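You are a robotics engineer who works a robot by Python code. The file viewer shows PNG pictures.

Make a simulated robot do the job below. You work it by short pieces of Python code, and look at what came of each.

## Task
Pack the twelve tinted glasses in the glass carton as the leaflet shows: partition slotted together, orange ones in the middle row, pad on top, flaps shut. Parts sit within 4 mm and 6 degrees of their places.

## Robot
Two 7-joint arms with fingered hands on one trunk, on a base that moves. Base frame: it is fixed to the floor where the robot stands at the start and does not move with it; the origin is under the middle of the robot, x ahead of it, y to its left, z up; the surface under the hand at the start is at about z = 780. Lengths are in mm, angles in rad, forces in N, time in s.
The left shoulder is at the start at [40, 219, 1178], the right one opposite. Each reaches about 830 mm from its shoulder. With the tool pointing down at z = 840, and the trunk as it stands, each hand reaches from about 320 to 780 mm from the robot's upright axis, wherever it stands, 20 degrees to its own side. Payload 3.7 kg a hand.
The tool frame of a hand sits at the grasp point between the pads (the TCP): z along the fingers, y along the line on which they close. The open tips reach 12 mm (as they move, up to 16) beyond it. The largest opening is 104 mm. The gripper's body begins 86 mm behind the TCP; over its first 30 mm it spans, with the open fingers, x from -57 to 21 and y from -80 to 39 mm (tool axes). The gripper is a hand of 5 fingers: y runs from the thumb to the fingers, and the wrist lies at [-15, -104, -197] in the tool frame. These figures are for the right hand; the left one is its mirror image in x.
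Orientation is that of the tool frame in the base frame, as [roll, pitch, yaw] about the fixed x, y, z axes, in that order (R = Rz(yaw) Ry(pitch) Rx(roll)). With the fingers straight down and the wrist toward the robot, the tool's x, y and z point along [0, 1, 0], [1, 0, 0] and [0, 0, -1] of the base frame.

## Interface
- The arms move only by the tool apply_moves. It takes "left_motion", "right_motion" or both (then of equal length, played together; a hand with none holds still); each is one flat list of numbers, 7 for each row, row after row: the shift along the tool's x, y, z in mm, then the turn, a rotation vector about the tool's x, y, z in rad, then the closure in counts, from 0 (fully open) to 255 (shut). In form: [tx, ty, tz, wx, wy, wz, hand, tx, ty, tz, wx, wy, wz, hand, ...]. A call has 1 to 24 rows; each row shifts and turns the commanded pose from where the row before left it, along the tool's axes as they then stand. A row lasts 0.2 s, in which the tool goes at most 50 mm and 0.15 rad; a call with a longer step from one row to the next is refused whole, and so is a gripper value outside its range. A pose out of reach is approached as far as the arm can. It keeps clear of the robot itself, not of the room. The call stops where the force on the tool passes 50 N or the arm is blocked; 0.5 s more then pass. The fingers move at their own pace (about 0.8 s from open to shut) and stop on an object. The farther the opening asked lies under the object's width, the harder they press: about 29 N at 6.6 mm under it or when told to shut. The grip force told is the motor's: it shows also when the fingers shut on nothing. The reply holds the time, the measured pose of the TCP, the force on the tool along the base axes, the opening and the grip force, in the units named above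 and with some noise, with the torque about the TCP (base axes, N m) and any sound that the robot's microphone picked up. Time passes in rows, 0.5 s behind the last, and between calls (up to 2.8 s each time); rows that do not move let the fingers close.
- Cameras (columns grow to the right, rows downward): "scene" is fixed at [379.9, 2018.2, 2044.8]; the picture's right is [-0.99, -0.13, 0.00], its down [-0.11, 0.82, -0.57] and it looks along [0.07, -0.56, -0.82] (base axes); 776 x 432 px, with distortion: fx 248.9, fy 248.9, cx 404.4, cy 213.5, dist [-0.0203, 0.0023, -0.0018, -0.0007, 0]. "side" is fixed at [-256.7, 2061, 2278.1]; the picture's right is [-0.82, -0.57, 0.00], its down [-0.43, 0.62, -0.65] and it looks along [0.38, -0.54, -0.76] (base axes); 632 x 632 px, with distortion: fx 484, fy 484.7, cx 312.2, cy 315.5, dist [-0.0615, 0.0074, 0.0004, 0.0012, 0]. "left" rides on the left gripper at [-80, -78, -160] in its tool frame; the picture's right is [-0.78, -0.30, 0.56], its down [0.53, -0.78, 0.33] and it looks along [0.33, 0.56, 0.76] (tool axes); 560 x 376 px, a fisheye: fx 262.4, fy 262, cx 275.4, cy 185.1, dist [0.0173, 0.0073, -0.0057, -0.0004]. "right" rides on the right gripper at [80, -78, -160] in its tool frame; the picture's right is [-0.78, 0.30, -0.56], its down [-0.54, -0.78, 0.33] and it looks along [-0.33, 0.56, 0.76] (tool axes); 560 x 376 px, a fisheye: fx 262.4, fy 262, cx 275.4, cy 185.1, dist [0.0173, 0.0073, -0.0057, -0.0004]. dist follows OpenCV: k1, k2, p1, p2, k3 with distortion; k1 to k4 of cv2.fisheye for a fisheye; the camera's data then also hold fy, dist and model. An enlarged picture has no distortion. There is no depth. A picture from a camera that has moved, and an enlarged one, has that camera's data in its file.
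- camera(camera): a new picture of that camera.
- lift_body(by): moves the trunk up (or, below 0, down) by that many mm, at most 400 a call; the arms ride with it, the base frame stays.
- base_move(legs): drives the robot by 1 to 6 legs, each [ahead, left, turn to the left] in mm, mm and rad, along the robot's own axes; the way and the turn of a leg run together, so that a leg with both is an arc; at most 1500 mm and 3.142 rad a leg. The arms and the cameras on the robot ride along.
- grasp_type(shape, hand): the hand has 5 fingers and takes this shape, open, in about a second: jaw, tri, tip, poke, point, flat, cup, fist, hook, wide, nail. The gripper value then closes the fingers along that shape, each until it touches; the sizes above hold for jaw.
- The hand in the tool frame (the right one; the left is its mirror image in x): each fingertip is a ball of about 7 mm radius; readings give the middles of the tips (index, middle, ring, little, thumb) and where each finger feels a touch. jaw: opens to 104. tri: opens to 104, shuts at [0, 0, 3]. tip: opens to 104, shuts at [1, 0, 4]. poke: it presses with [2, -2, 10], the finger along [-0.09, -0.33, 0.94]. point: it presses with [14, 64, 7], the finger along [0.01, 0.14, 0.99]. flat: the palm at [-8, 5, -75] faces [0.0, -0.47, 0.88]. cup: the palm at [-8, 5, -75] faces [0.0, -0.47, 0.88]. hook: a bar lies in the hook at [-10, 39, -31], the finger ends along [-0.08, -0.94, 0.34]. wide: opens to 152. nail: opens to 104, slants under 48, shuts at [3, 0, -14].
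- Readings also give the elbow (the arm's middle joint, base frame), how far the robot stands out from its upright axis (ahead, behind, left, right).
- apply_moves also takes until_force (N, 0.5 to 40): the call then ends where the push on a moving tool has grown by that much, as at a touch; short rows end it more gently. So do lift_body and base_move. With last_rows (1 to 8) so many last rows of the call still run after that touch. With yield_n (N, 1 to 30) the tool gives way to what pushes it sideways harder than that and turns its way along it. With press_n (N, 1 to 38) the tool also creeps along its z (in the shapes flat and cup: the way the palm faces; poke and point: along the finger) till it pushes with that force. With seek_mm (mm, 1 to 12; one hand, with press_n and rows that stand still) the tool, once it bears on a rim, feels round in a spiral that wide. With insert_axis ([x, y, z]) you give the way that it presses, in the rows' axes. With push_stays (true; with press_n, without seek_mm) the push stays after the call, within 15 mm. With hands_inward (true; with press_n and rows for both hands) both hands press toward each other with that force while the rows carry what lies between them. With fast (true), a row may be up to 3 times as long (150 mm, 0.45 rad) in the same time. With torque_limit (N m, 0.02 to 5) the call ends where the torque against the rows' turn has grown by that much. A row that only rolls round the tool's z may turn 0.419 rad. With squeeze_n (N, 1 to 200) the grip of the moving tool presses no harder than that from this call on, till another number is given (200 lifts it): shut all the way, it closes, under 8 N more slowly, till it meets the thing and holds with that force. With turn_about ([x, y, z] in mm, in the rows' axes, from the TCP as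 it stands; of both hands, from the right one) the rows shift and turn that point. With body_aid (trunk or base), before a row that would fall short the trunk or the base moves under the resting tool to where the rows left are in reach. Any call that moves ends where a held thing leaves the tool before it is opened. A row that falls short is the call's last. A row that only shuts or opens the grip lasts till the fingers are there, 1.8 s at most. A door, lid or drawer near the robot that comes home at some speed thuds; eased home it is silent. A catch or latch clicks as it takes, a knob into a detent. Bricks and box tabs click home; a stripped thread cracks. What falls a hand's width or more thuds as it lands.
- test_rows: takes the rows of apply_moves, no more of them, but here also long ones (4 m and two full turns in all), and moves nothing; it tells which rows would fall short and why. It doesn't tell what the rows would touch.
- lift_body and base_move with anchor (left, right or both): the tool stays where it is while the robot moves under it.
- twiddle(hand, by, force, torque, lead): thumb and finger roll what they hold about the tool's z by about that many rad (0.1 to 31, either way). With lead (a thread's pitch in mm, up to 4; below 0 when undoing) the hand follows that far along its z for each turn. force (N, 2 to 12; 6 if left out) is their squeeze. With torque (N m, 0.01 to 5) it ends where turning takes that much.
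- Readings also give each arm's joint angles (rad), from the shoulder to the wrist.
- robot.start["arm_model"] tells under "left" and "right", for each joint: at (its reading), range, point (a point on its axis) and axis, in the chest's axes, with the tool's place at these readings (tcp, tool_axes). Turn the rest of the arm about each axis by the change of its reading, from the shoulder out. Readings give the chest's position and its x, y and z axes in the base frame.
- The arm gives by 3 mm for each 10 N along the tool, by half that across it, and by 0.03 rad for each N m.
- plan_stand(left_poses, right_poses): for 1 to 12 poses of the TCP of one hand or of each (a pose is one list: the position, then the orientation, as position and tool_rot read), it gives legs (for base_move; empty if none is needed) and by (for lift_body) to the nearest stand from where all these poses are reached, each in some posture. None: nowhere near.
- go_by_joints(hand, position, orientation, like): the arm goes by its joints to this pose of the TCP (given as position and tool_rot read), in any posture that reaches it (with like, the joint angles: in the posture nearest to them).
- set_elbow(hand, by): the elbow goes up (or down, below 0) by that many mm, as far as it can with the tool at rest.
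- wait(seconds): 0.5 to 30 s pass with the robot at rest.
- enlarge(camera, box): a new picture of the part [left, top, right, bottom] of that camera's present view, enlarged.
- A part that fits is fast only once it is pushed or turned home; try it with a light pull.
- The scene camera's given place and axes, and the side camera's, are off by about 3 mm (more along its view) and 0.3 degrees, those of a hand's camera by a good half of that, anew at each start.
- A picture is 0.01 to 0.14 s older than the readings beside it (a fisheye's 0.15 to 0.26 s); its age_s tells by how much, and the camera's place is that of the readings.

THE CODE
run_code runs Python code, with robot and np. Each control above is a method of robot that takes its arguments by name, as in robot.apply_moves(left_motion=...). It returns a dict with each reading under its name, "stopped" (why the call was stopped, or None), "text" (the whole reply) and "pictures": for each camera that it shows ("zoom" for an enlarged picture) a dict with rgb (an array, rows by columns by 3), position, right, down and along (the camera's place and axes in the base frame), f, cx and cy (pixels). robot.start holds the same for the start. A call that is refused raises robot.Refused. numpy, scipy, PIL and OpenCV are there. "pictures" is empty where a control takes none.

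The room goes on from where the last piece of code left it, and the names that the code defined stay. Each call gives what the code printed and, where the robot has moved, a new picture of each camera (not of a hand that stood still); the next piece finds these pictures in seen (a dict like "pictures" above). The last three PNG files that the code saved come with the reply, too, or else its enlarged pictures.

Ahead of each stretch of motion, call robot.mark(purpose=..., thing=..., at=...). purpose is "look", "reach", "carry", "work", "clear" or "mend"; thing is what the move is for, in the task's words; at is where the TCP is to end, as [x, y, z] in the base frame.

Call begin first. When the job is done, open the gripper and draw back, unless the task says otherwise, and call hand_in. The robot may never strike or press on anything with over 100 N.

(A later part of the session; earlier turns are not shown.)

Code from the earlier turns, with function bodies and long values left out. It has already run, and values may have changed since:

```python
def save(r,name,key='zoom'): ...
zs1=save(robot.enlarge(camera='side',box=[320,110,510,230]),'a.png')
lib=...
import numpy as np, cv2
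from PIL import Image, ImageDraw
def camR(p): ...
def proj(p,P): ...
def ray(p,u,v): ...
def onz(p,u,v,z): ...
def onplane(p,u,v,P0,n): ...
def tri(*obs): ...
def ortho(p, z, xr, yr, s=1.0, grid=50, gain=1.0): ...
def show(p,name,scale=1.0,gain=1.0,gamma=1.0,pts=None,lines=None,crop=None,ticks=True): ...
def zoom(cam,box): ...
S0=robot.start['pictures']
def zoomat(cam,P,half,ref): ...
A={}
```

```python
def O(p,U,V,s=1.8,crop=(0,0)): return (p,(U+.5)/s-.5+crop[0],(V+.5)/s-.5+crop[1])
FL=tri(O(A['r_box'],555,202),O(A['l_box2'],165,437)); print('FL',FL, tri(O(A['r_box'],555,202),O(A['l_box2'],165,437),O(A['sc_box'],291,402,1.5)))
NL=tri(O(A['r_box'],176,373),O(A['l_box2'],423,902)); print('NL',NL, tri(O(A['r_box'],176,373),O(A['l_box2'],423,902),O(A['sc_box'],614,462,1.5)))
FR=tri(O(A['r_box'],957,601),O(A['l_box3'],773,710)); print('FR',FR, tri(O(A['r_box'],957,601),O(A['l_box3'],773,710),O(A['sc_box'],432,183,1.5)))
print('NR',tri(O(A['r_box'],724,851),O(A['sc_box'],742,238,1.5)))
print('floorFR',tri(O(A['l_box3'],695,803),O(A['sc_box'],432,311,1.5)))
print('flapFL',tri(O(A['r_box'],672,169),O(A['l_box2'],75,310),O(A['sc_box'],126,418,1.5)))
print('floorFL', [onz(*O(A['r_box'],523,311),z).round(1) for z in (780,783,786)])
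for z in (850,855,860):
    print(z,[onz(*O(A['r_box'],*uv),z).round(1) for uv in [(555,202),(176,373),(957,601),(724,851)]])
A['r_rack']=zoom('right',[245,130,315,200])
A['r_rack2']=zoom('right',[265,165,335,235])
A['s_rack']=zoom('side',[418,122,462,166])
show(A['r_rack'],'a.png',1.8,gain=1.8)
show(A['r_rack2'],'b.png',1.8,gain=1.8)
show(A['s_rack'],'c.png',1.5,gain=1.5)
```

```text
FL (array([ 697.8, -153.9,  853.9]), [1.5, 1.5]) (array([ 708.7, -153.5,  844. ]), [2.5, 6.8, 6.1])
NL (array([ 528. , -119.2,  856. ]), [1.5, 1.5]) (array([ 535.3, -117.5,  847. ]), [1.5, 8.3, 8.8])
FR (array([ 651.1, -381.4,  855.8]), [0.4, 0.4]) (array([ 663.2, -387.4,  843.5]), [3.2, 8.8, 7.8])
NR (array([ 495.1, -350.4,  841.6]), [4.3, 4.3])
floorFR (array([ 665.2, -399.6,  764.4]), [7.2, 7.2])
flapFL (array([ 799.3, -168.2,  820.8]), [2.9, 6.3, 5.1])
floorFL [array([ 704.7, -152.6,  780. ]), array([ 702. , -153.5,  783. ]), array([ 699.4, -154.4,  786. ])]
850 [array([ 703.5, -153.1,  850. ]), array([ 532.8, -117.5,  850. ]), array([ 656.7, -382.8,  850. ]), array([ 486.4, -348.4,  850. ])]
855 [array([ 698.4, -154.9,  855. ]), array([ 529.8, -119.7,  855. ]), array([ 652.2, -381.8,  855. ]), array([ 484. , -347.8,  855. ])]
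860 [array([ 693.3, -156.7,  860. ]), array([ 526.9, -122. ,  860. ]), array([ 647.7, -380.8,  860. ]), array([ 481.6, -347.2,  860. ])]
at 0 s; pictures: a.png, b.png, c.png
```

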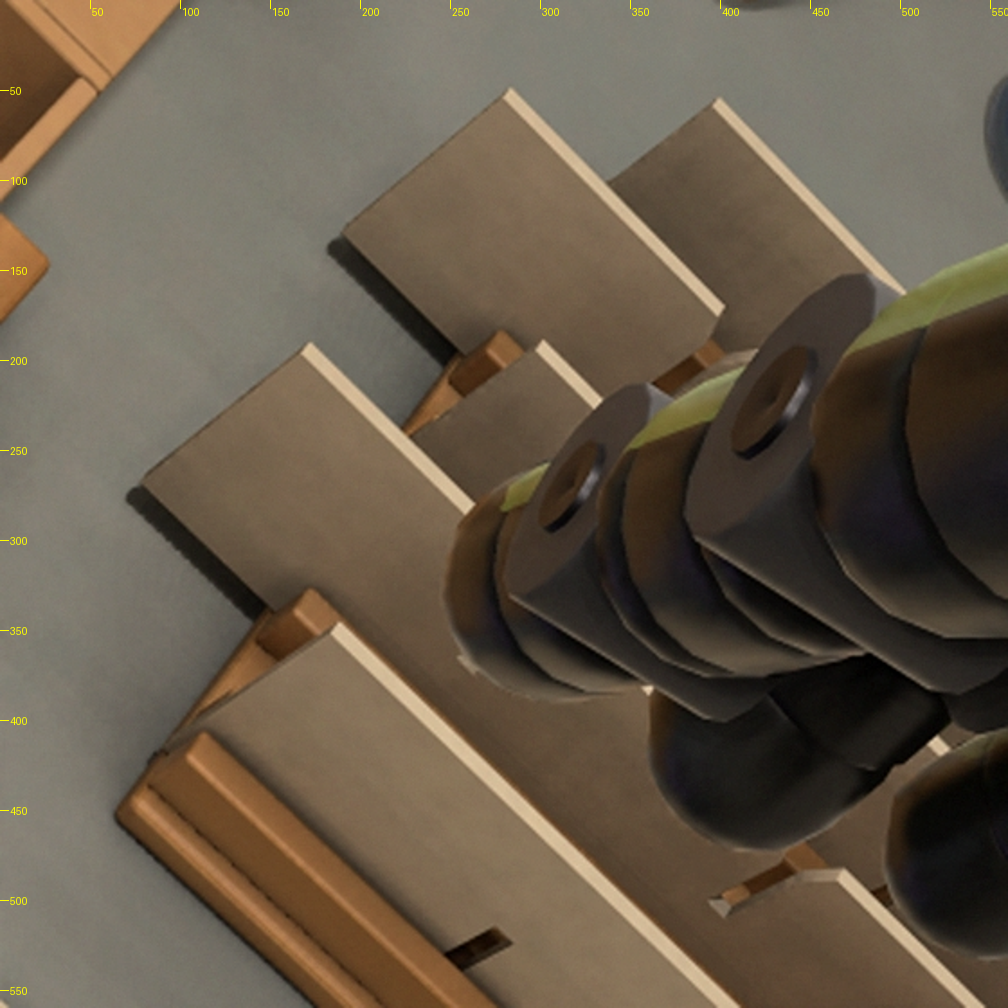

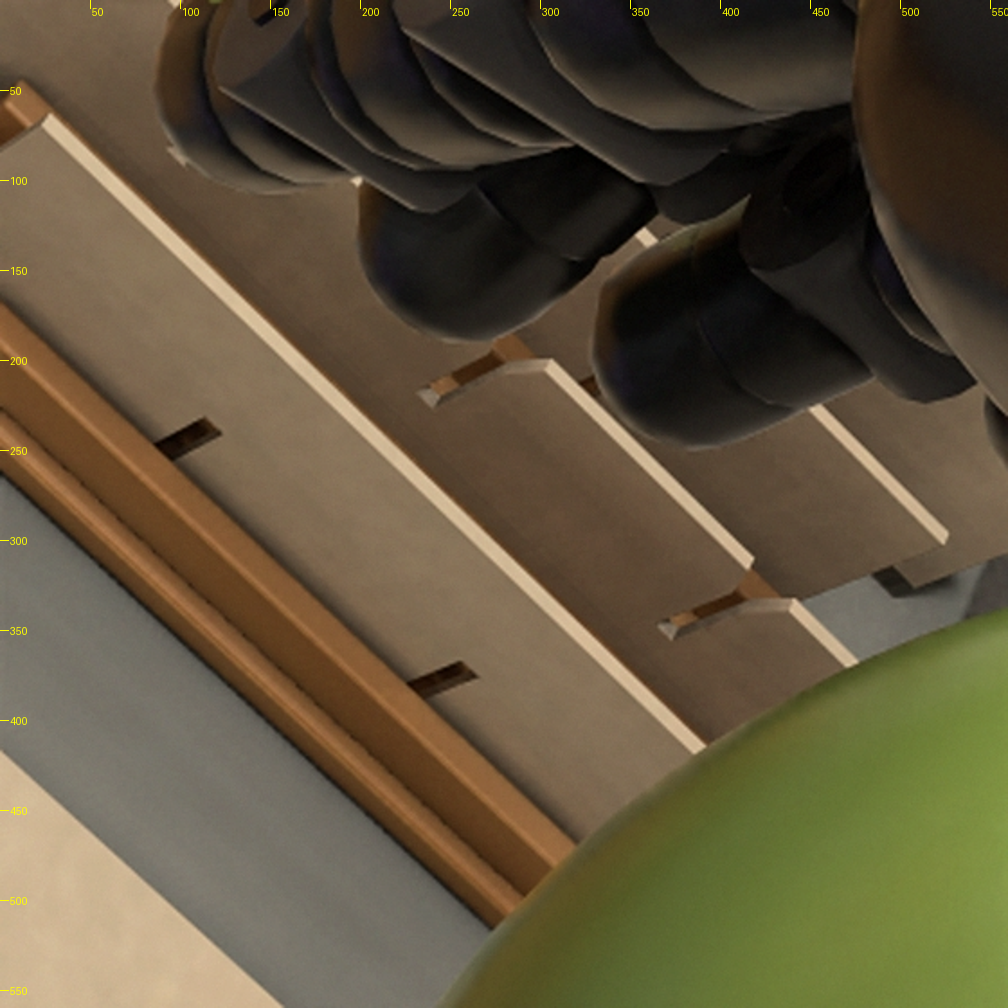

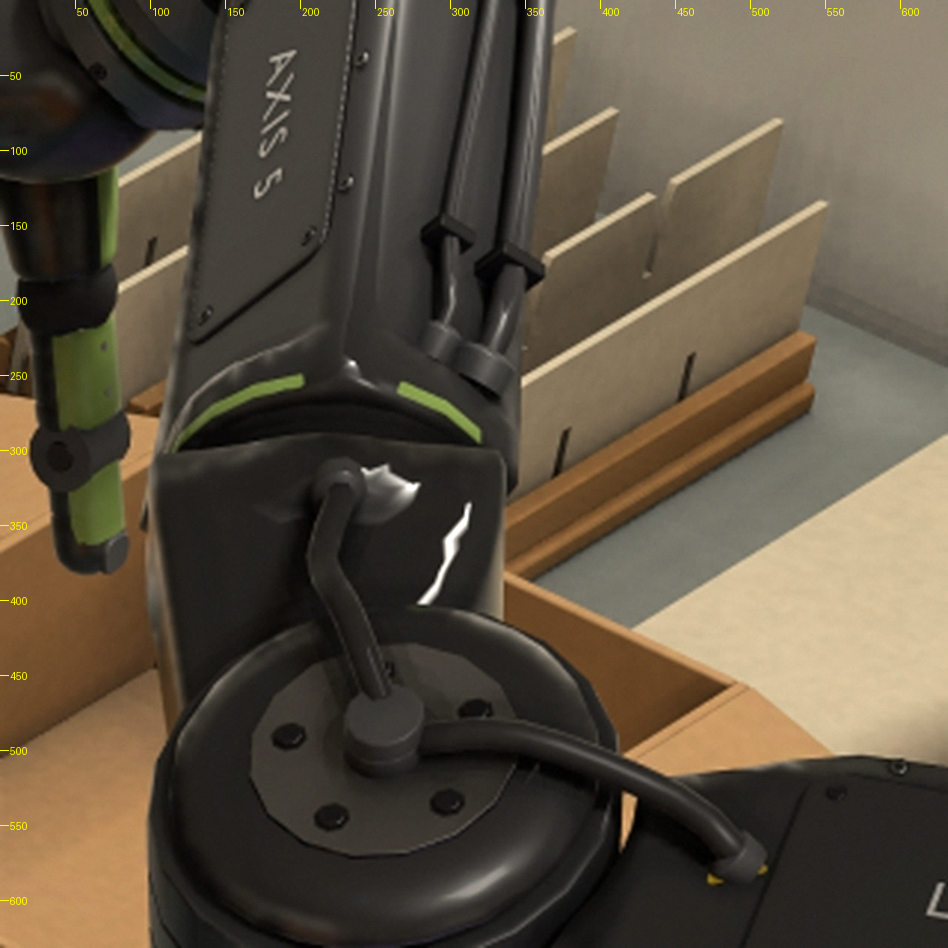

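```python
r,l=A['r_rack'],A['l_rack']
for n,a,b in [('S3',(716,101),(739,641)),('L2',(508,92),(715,719)),('S2',(540,344),(901,704)),('L1',(307,346),(874,796)),('L2bot',(343,233),(652,818)),('L1bot',(141,485),(795,884))]:
    print(n,tri(O(r,*a),O(l,*b)))
for z in (835,840,845):
    print(z,'S1',onz(*O(r,335,626),z).round(1),'S1 along',onz(*O(A['r_rack2'],700,748),z).round(1),'S2 right end',onz(*O(A['r_rack2'],945,538),z).round(1),
      'L1 slot', [onz(*O(A['r_rack2'],*q),z).round(1) for q in [(549,364),(751,562),(793,603)]])
A['r_pad']=zoom('right',[180,180,300,345])
A['s_pad']=zoom('side',[436,130,502,175])
show(A['r_pad'],'a.png',1.8,gain=1.8)
show(A['s_pad'],'b.png',1.5,gain=1.4)
A['sc_pad']=zoom('scene',[405,55,450,90])
show(A['sc_pad'],'c.png',1.5,gain=1.4)
```

```text
S3 (array([ 747.1, -482.4,  840.6]), [0.4, 0.4])
L2 (array([ 718. , -447.2,  840.8]), [0.3, 0.3])
S2 (array([ 677.2, -468.5,  841. ]), [0.4, 0.4])
L1 (array([ 648.6, -433.3,  840.6]), [0.4, 0.4])
L2bot (array([ 716.5, -446.7,  790.6]), [1.2, 1.2])
L1bot (array([ 645.7, -433.2,  794.7]), [1.1, 1.1])
835 S1 [ 612.7 -457.2  835. ] S1 along [ 584.2 -600.2  835. ] S2 right end [ 649.4 -639.   835. ] L1 slot [array([ 630.2, -553.3,  835. ]), array([ 620.8, -601. ,  835. ]), array([ 618.8, -611.1,  835. ])]
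840 S1 [ 608.9 -455.3  840. ] S1 along [ 580.7 -596.6  840. ] S2 right end [ 645.1 -635.   840. ] L1 slot [array([ 626.2, -550.3,  840. ]), array([ 616.9, -597.4,  840. ]), array([ 614.9, -607.4,  840. ])]
845 S1 [ 605.1 -453.4  845. ] S1 along [ 577.3 -593.   845. ] S2 right end [ 640.9 -630.9  845. ] L1 slot [array([ 622.1, -547.3,  845. ]), array([ 612.9, -593.8,  845. ]), array([ 611. , -603.7,  845. ])]
at 0 s; pictures: a.png, b.png, c.png
```

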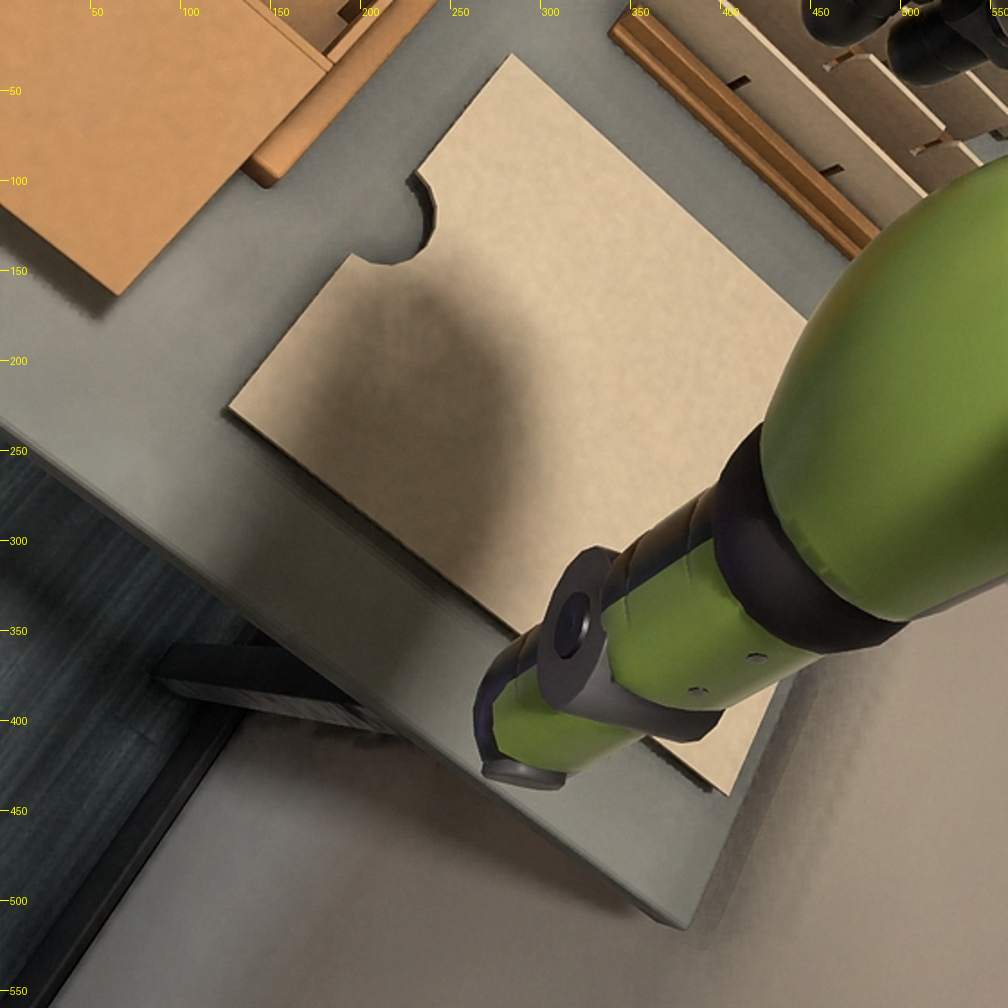

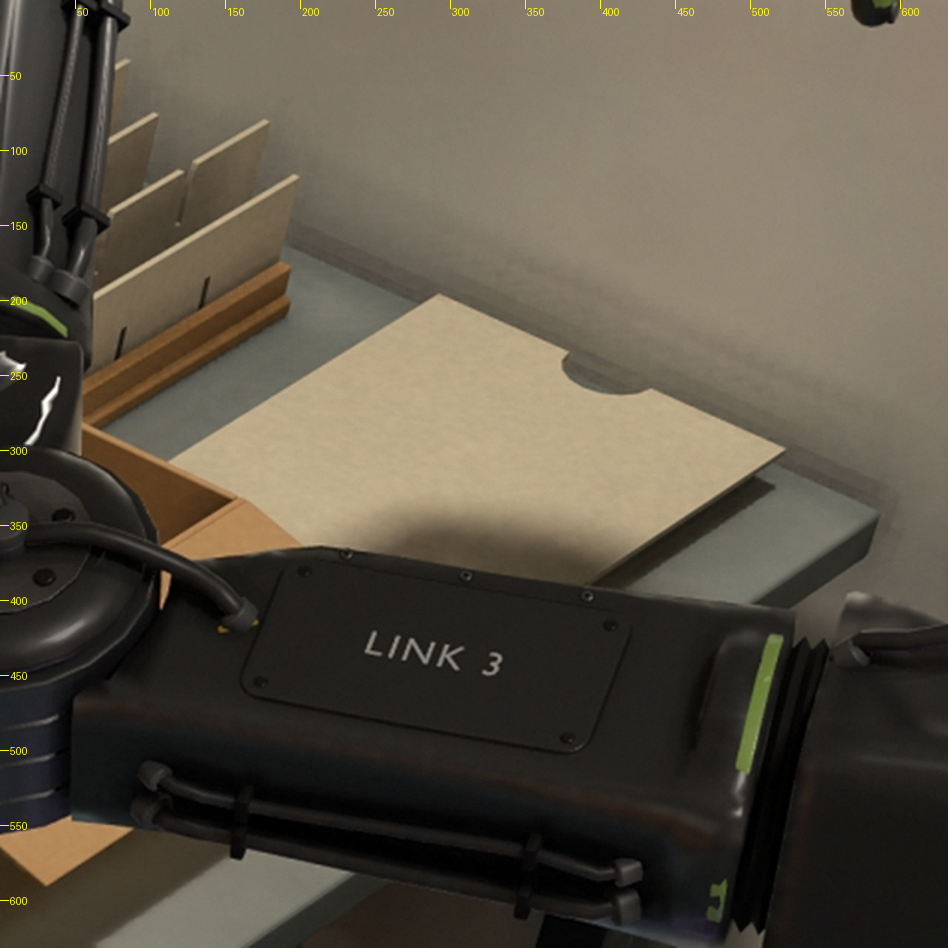

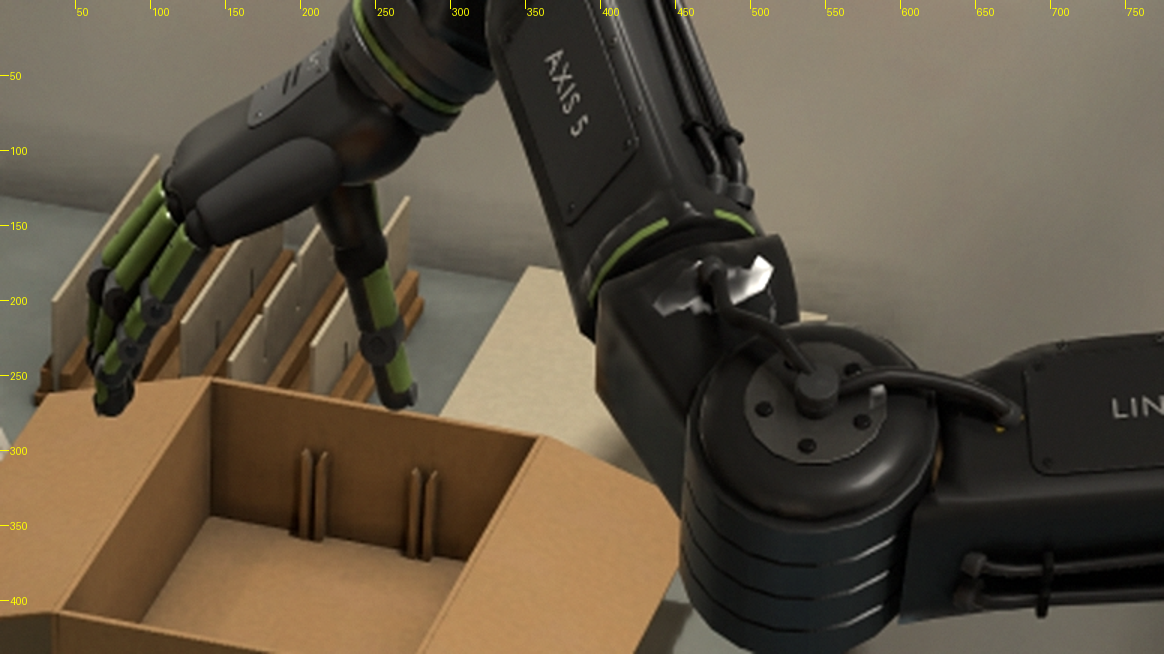

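```python
A['l_gl1']=zoom('left',[295,205,445,360])
A['l_gl2']=zoom('left',[260,95,415,235])
A['r_gl1']=zoom('right',[20,15,160,130])
show(A['l_gl1'],'a.png',1.8,gain=1.4)
show(A['l_gl2'],'b.png',1.8,gain=1.4)
show(A['r_gl1'],'c.png',1.8,gain=1.8)
```

```text
at 0 s; pictures: a.png, b.png, c.png
```

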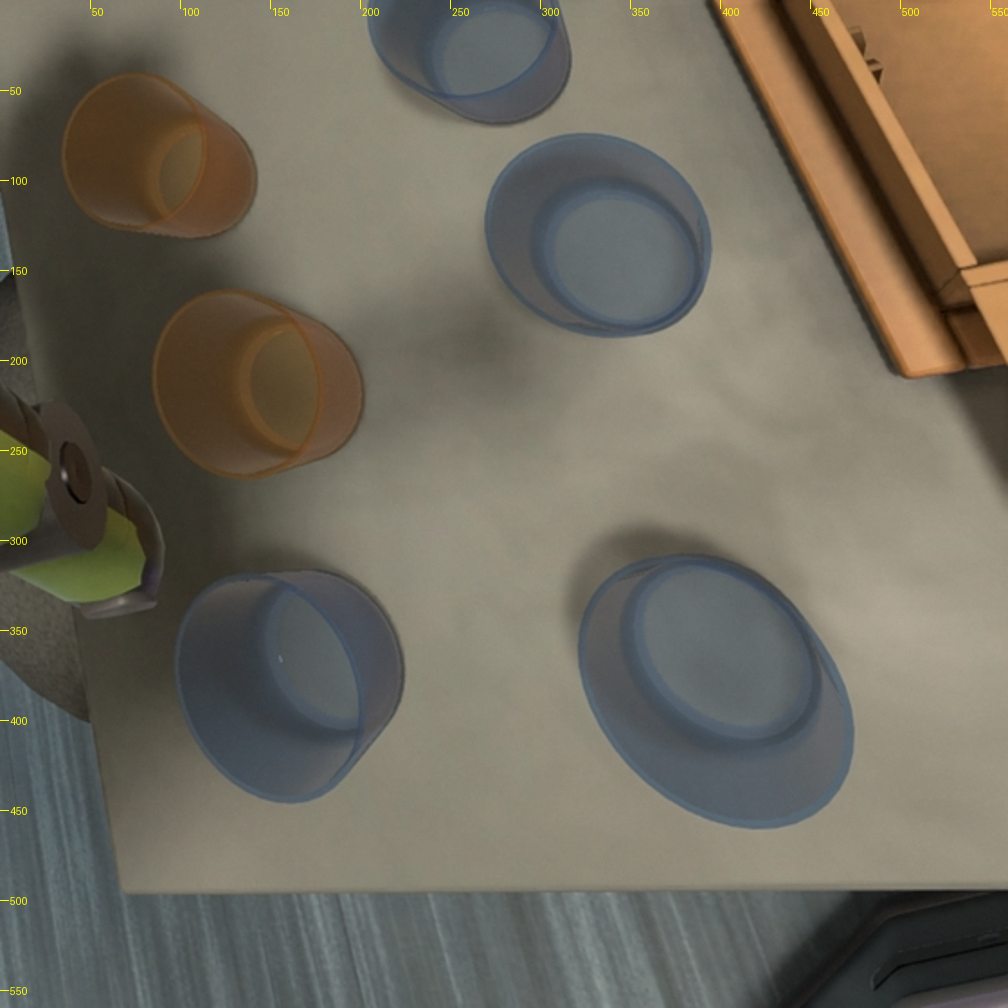

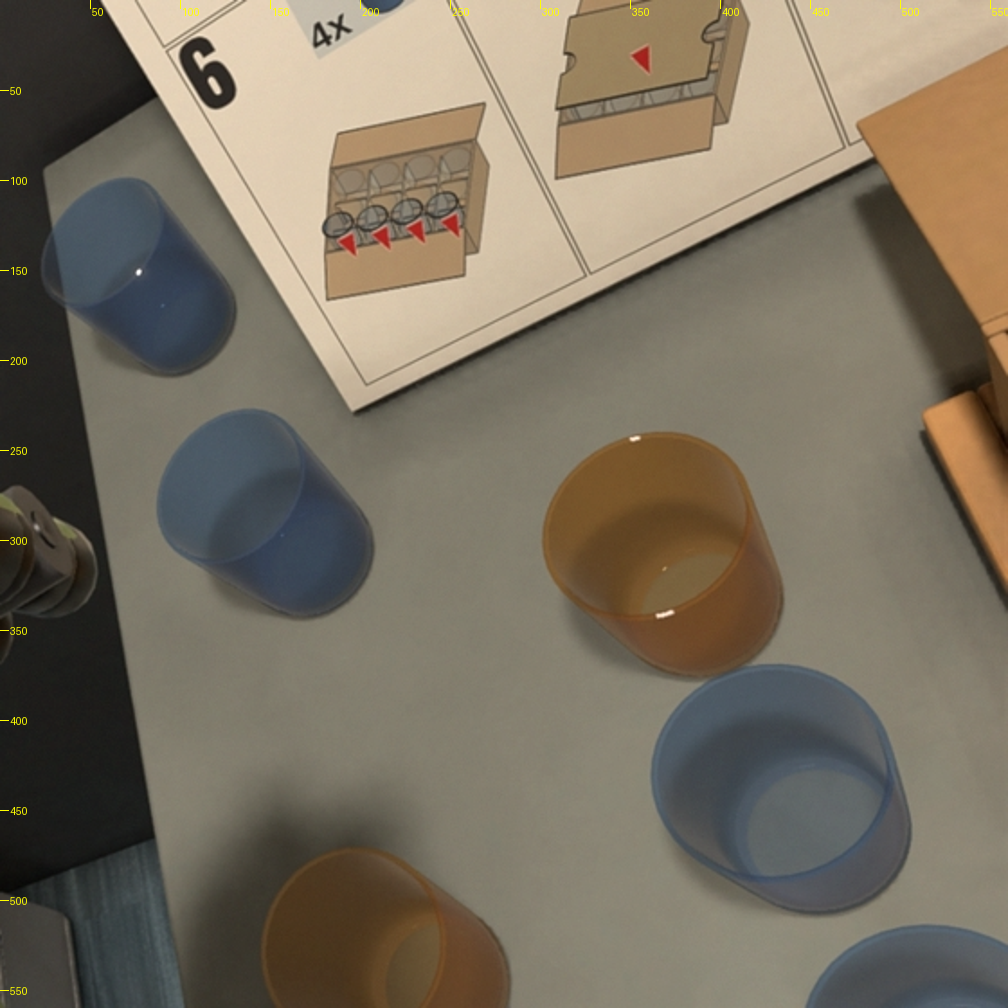

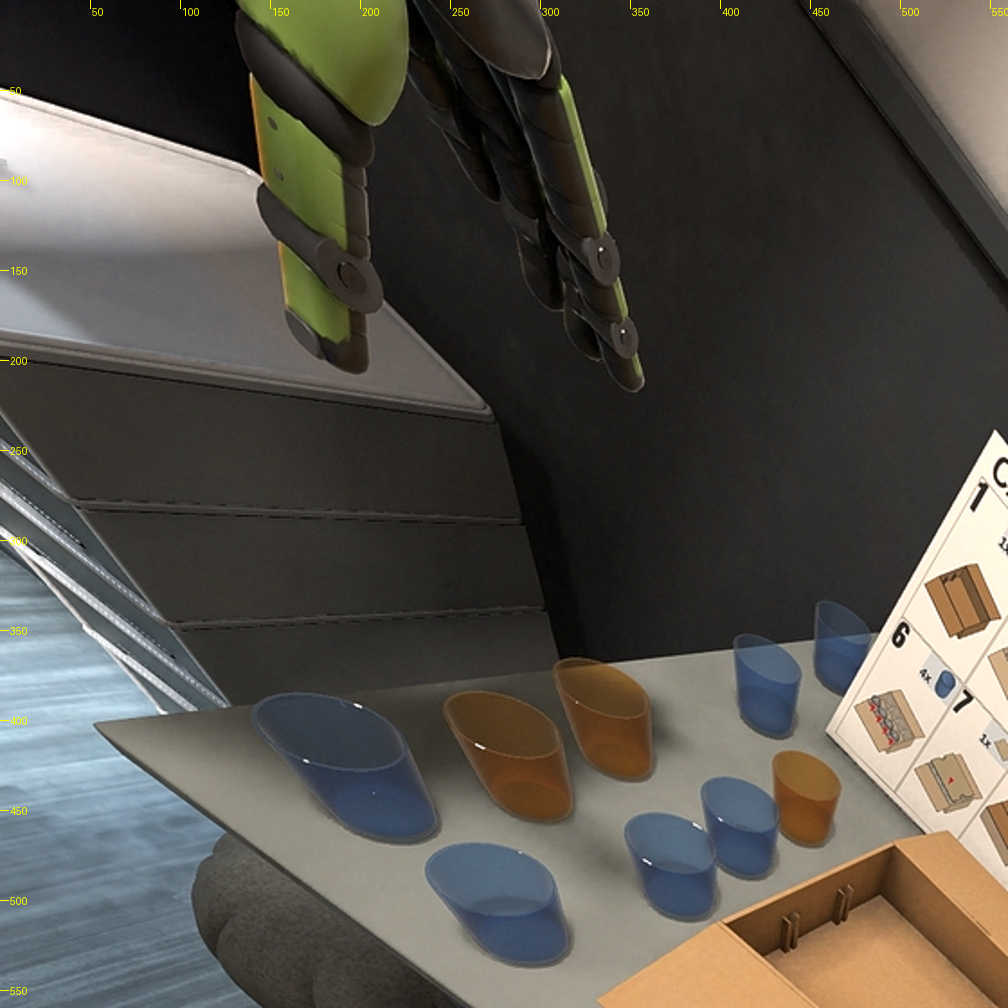

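```python
lib2=r'''
from scipy import ndimage as ndi, optimize as opt
def samp(img,uv):
    return np.stack([ndi.map_coordinates(img[...,c],[uv[:,1],uv[:,0]],order=1,mode='nearest') for c in range(3)],1)
def smooth(p,s):
    k='_sm%g'%s
    if k not in p: p[k]=cv2.GaussianBlur(p['rgb'].astype(np.float32),(0,0),s)
    return p[k]
def circ(x,y,z,r,n=90,a0=0,a1=2*np.pi):
    a=np.linspace(a0,a1,n); return np.stack([x+r*np.cos(a),y+r*np.sin(a),np.full(n,z)],1)
def edge_score(p,P,s=1.0):
    uv=proj(p,P); t=np.gradient(uv,axis=0); t/=np.linalg.norm(t,axis=1)[:,None]+1e-9
    nrm=np.stack([-t[:,1],t[:,0]],1); im=smooth(p,s)
    g=np.linalg.norm(samp(im,uv+nrm*s)-samp(im,uv-nrm*s),axis=1)
    return np.sqrt(g).mean()
def fit_rim(p,x,y,z,r,free_r=False,rng=8):
    best=max(((edge_score(p,circ(x+dx,y+dy,z,r),1.5),dx,dy) for dx in np.arange(-rng,rng+.1,1) for dy in np.arange(-rng,rng+.1,1)))
    q0=[x+best[1],y+best[2]]+([r] if free_r else [])
    f=lambda q:-edge_score(p,circ(q[0],q[1],z,q[2] if free_r else r,180),0.8)
    sim=np.vstack([q0]+[np.array(q0)+0.7*np.eye(len(q0))[i] for i in range(len(q0))])
    res=opt.minimize(f,q0,method='Nelder-Mead',options=dict(initial_simplex=sim,xatol=.02,fatol=1e-4))
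    return res.x.round(2),round(-res.fun,2)
'''
open('lib2.py','w').write(lib2); exec(lib2)
ortho(A['l_gl1'],845,(430,720),(-110,140),3.2,gain=1.4).save('a.png')
ortho(A['r_gl1'],845,(430,980),(-110,140),1.9,gain=1.8).save('b.png')
ortho(A['l_gl2'],845,(600,980),(-110,140),2.6,gain=1.4).save('c.png')
```

```text
at 0 s; pictures: a.png, b.png, c.png
```

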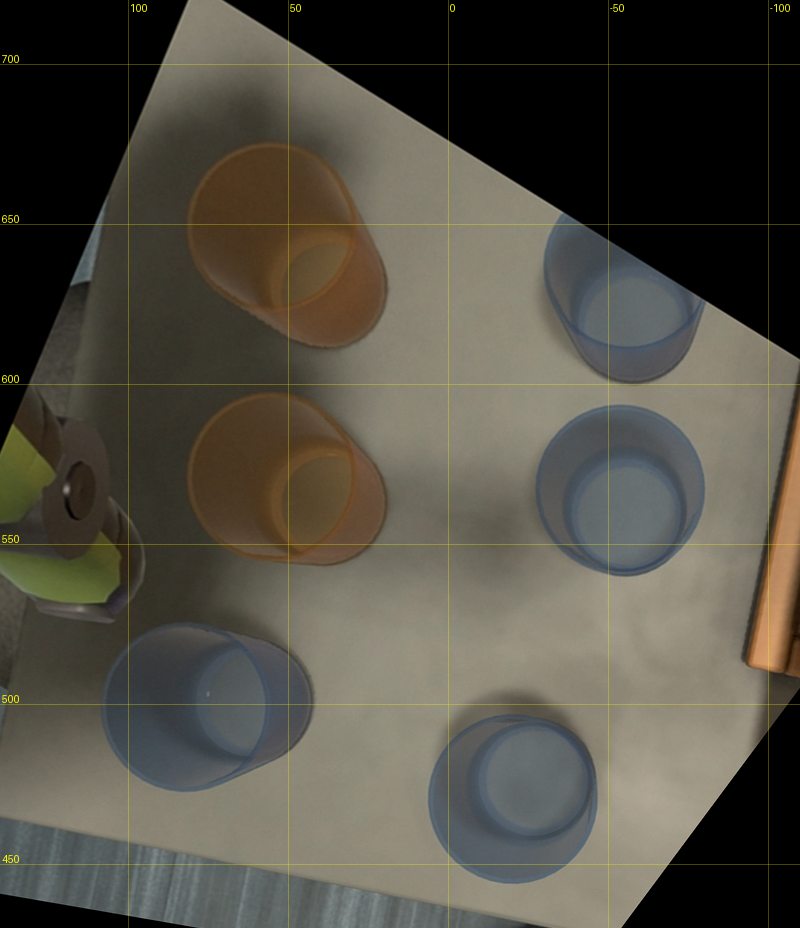

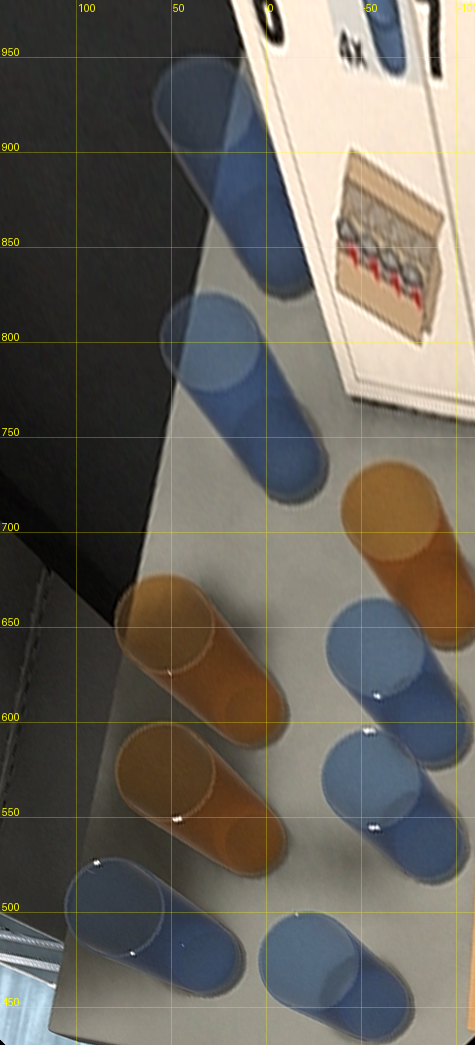

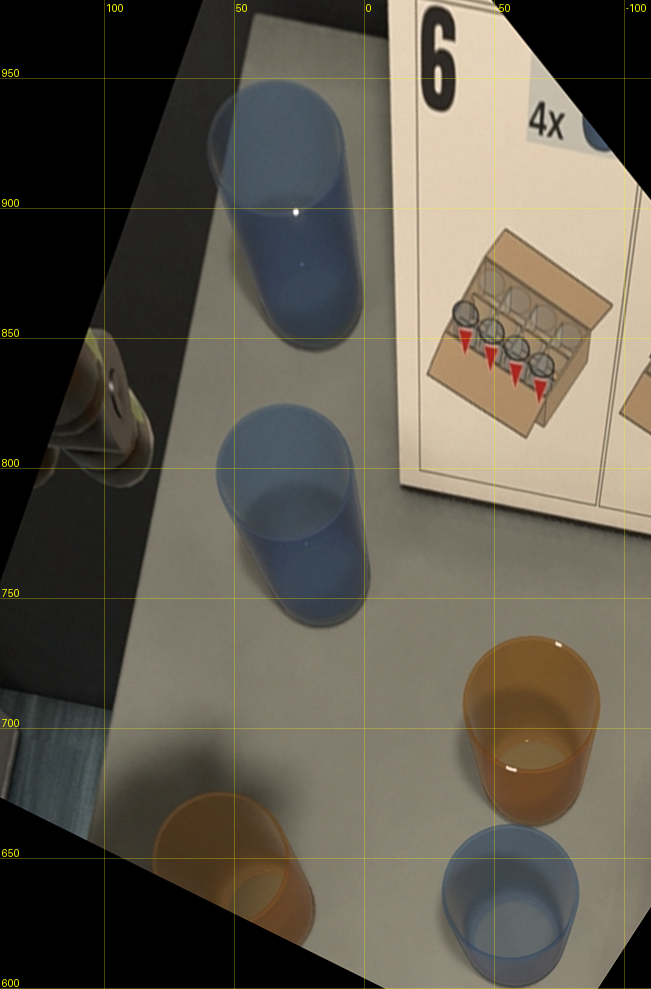

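```python
G0={'b1':(470,-20,'l_gl1'),'b2':(499,82,'l_gl1'),'b3':(567,-54,'l_gl1'),'o1':(571,55,'l_gl1'),'o2':(649,55,'l_gl1'),'b4':(637,-56,'l_gl2'),'o3':(709,-64,'l_gl2'),'b5':(798,31,'l_gl2'),'b6':(923,34,'l_gl2')}
G={}
for k,(x,y,c) in G0.items():
    a,sa=fit_rim(A[c],x,y,845,26,True,3); b,sb=fit_rim(A['r_gl1'],x+2,y-1,845,26,True,3)
    pa=proj(A[c],[a[0],a[1],845])[0]; pb=proj(A['r_gl1'],[b[0],b[1],845])[0]
    X=tri((A[c],*pa),(A['r_gl1'],*pb)); G[k]=X[0]
    print(k,a,sa,b,sb,X)
A['r_gl2']=zoom('right',[280,95,350,150])
show(A['r_gl2'],'a.png',1.5,gain=1.8)
ortho(A['l_rack'],845,(700,950),(-740,-420),3,gain=1.5).save('b.png')
ortho(A['r_gl2'],845,(700,950),(-740,-420),3,gain=1.8).save('c.png')
```

```text
b1 [470.49 -20.14  26.53] 4.64 [473.97 -22.26  26.38] 4.45 (array([472.1, -21.8, 846.6]), [1.9, 1.9])
b2 [498.64  82.97  25.8 ] 3.29 [503.37  81.2   25.64] 3.36 (array([500.2,  79.5, 849.1]), [2.1, 2.1])
b3 [566.98 -53.65  26.63] 4.93 [569.34 -54.95  25.82] 4.16 (array([567.8, -54.6, 845.7]), [1.3, 1.3])
o1 [571.06  55.11  26.5 ] 3.16 [572.83  52.19  25.87] 3.1 (array([572.3,  54.1, 844.3]), [1.6, 1.6])
o2 [649.14  55.21  26.58] 3.03 [652.86  54.9   25.46] 3.8 (array([649. ,  53.2, 848.1]), [1.4, 1.4])
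b4 [637.71 -56.19  25.97] 3.65 [638.92 -57.37  26.03] 4.48 (array([638.5, -56.7, 844.6]), [0.8, 0.8])
o3 [709.07 -64.21  26.51] 4.41 [711.03 -65.54  26.28] 4.66 (array([710.3, -64.9, 844.6]), [1.1, 1.1])
b5 [798.32  30.59  26.51] 3.94 [800.56  29.75  26.39] 4.13 (array([799.4,  30.1, 845. ]), [1.0, 1.0])
b6 [922.94  34.09  26.5 ] 3.87 [926.87  30.2   26.64] 3.62 (array([932.1,  34.8, 839.4]), [2.3, 2.3])
at 0 s; pictures: a.png, b.png, c.png
```

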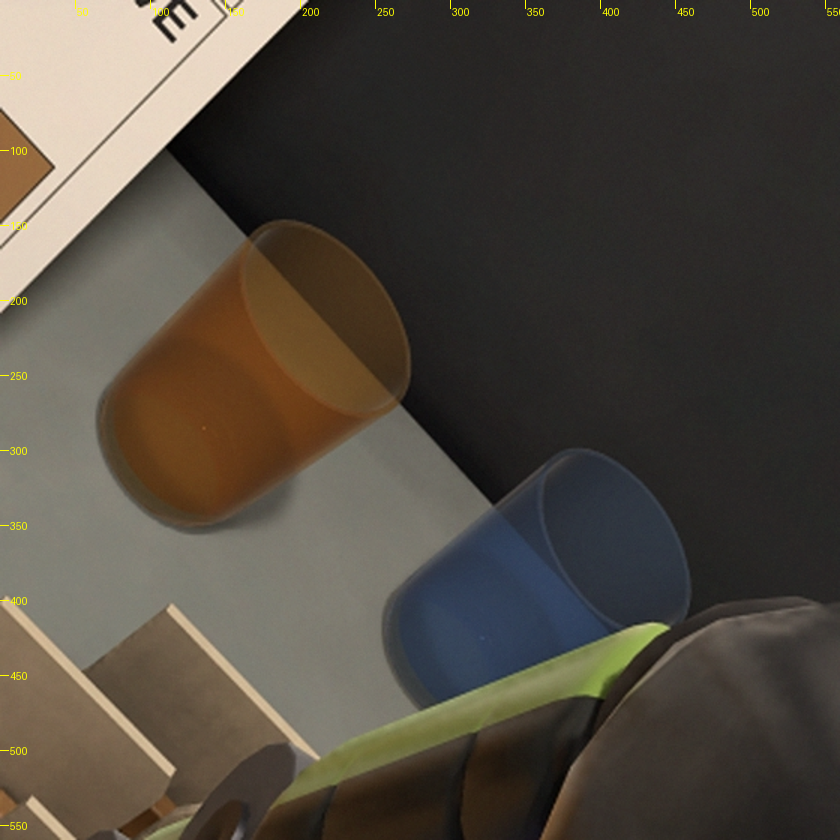

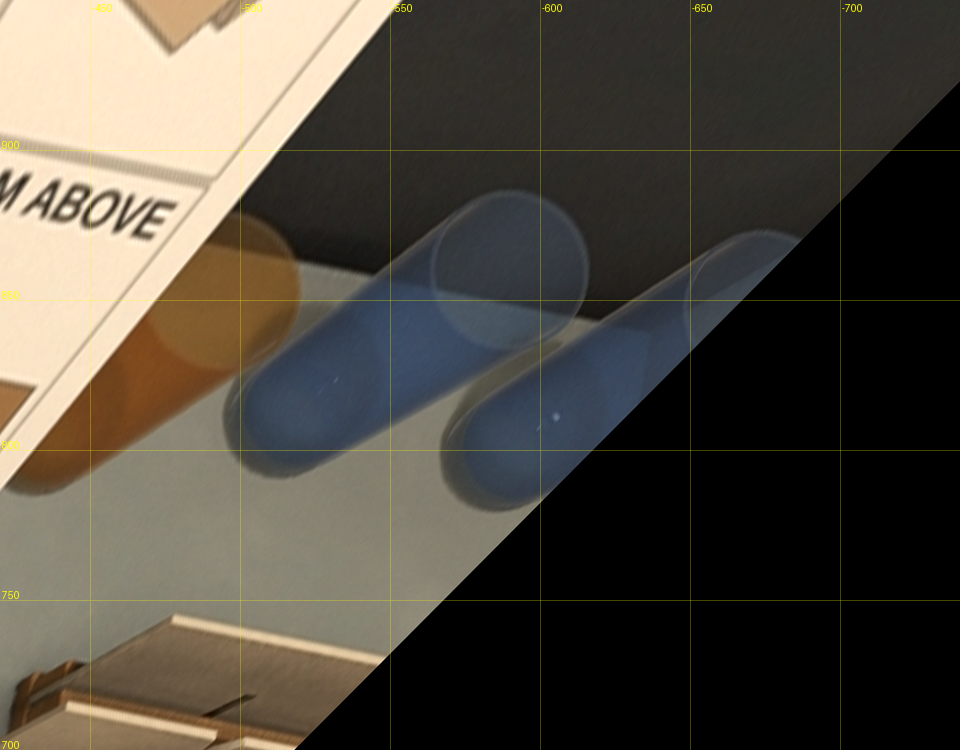

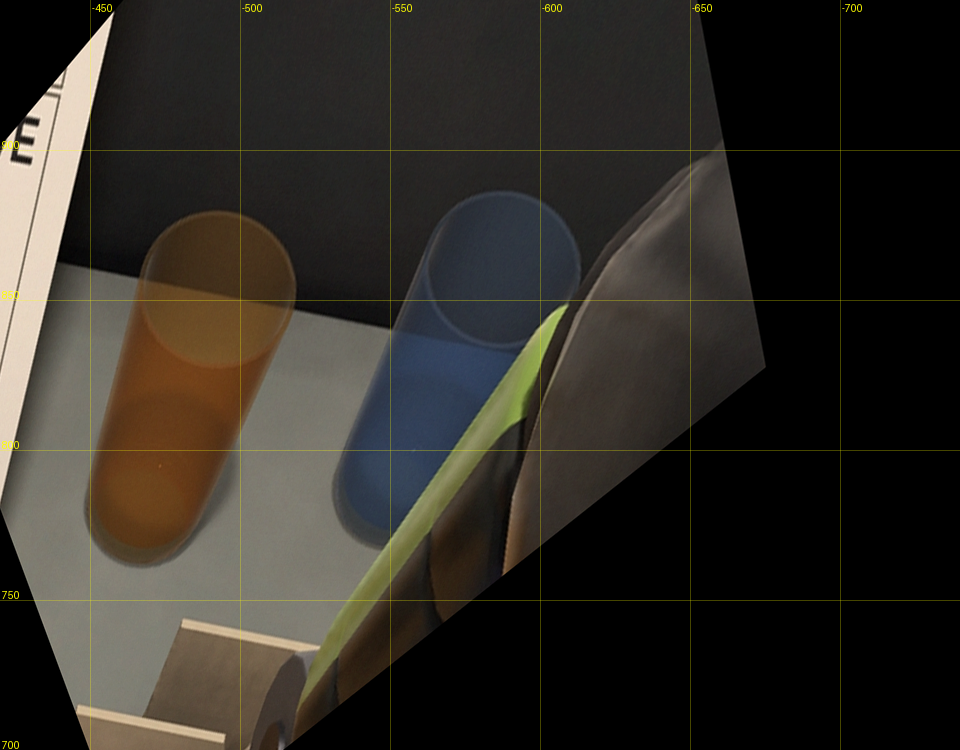

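```python
G['o4']=np.array([853,-493.5,845.]); G['b7']=np.array([860,-588.5,845.]); G['b8']=np.array([847,-673,845.])
TH=np.radians(-11.45); C0=np.array([591.1,-251.0])
def toT(P):
    P=np.asarray(P,float); d=P[...,:2]-C0
    return np.concatenate([np.stack([d[...,0]*np.cos(TH)+d[...,1]*np.sin(TH),-d[...,0]*np.sin(TH)+d[...,1]*np.cos(TH)],-1),P[...,2:]],-1)
def toB(Q):
    Q=np.asarray(Q,float)
    return np.concatenate([np.stack([C0[0]+Q[...,0]*np.cos(TH)-Q[...,1]*np.sin(TH),C0[1]+Q[...,0]*np.sin(TH)+Q[...,1]*np.cos(TH)],-1),Q[...,2:]],-1)
for k in G: print(k,toT(G[k]).round(0))
def orthoT(p,z,ur,vr,s=1.0,grid=50,gain=1.0):
    us=np.arange(ur[1],ur[0],-1/s); vs=np.arange(vr[1],vr[0],-1/s)
    U,V=np.meshgrid(us,vs,indexing='ij')
    uv=proj(p,toB(np.stack([U.ravel(),V.ravel(),np.full(U.size,z)],1))).astype(np.float32)
    im=cv2.remap(p['rgb'],uv[:,0].reshape(U.shape),uv[:,1].reshape(U.shape),cv2.INTER_CUBIC)
    I=Image.fromarray(np.clip(im.astype(float)*gain,0,255).astype(np.uint8)); D=ImageDraw.Draw(I,'RGBA')
    if grid:
        for x in np.arange(np.ceil(ur[0]/grid)*grid,ur[1],grid):
            r=(ur[1]-x)*s; D.line([0,r,I.width,r],fill=(255,255,0,60)); D.text((2,r-11),str(int(x)),fill=(255,255,0,255))
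        for y in np.arange(np.ceil(vr[0]/grid)*grid,vr[1],grid):
            c=(vr[1]-y)*s; D.line([c,0,c,I.height],fill=(255,255,0,60)); D.text((c+2,2),str(int(y)),fill=(255,255,0,255))
    return I
A['s_floor']=zoom('side',[300,180,600,400])
A['sc_floor']=zoom('scene',[340,80,560,210])
show(A['s_floor'],'a.png',1.5,gain=1.8)
orthoT(A['sc_floor'],0,(-1300,700),(-800,900),0.55,grid=100,gain=2).save('b.png')
orthoT(S0['right'],0,(-1100,500),(-800,700),0.6,grid=100,gain=2.5).save('c.png')
```

```text
b1 [-162.  201.  847.]
b2 [-155.  306.  849.]
b3 [-62. 188. 846.]
o1 [-79. 295. 844.]
o2 [ -4. 310. 848.]
b4 [  8. 200. 845.]
o3 [ 80. 206. 845.]
b5 [148. 317. 845.]
b6 [277. 348. 839.]
o4 [ 305. -186.  845.]
b7 [ 331. -277.  845.]
b8 [ 335. -363.  845.]
at 0 s; pictures: a.png, b.png, c.png
```

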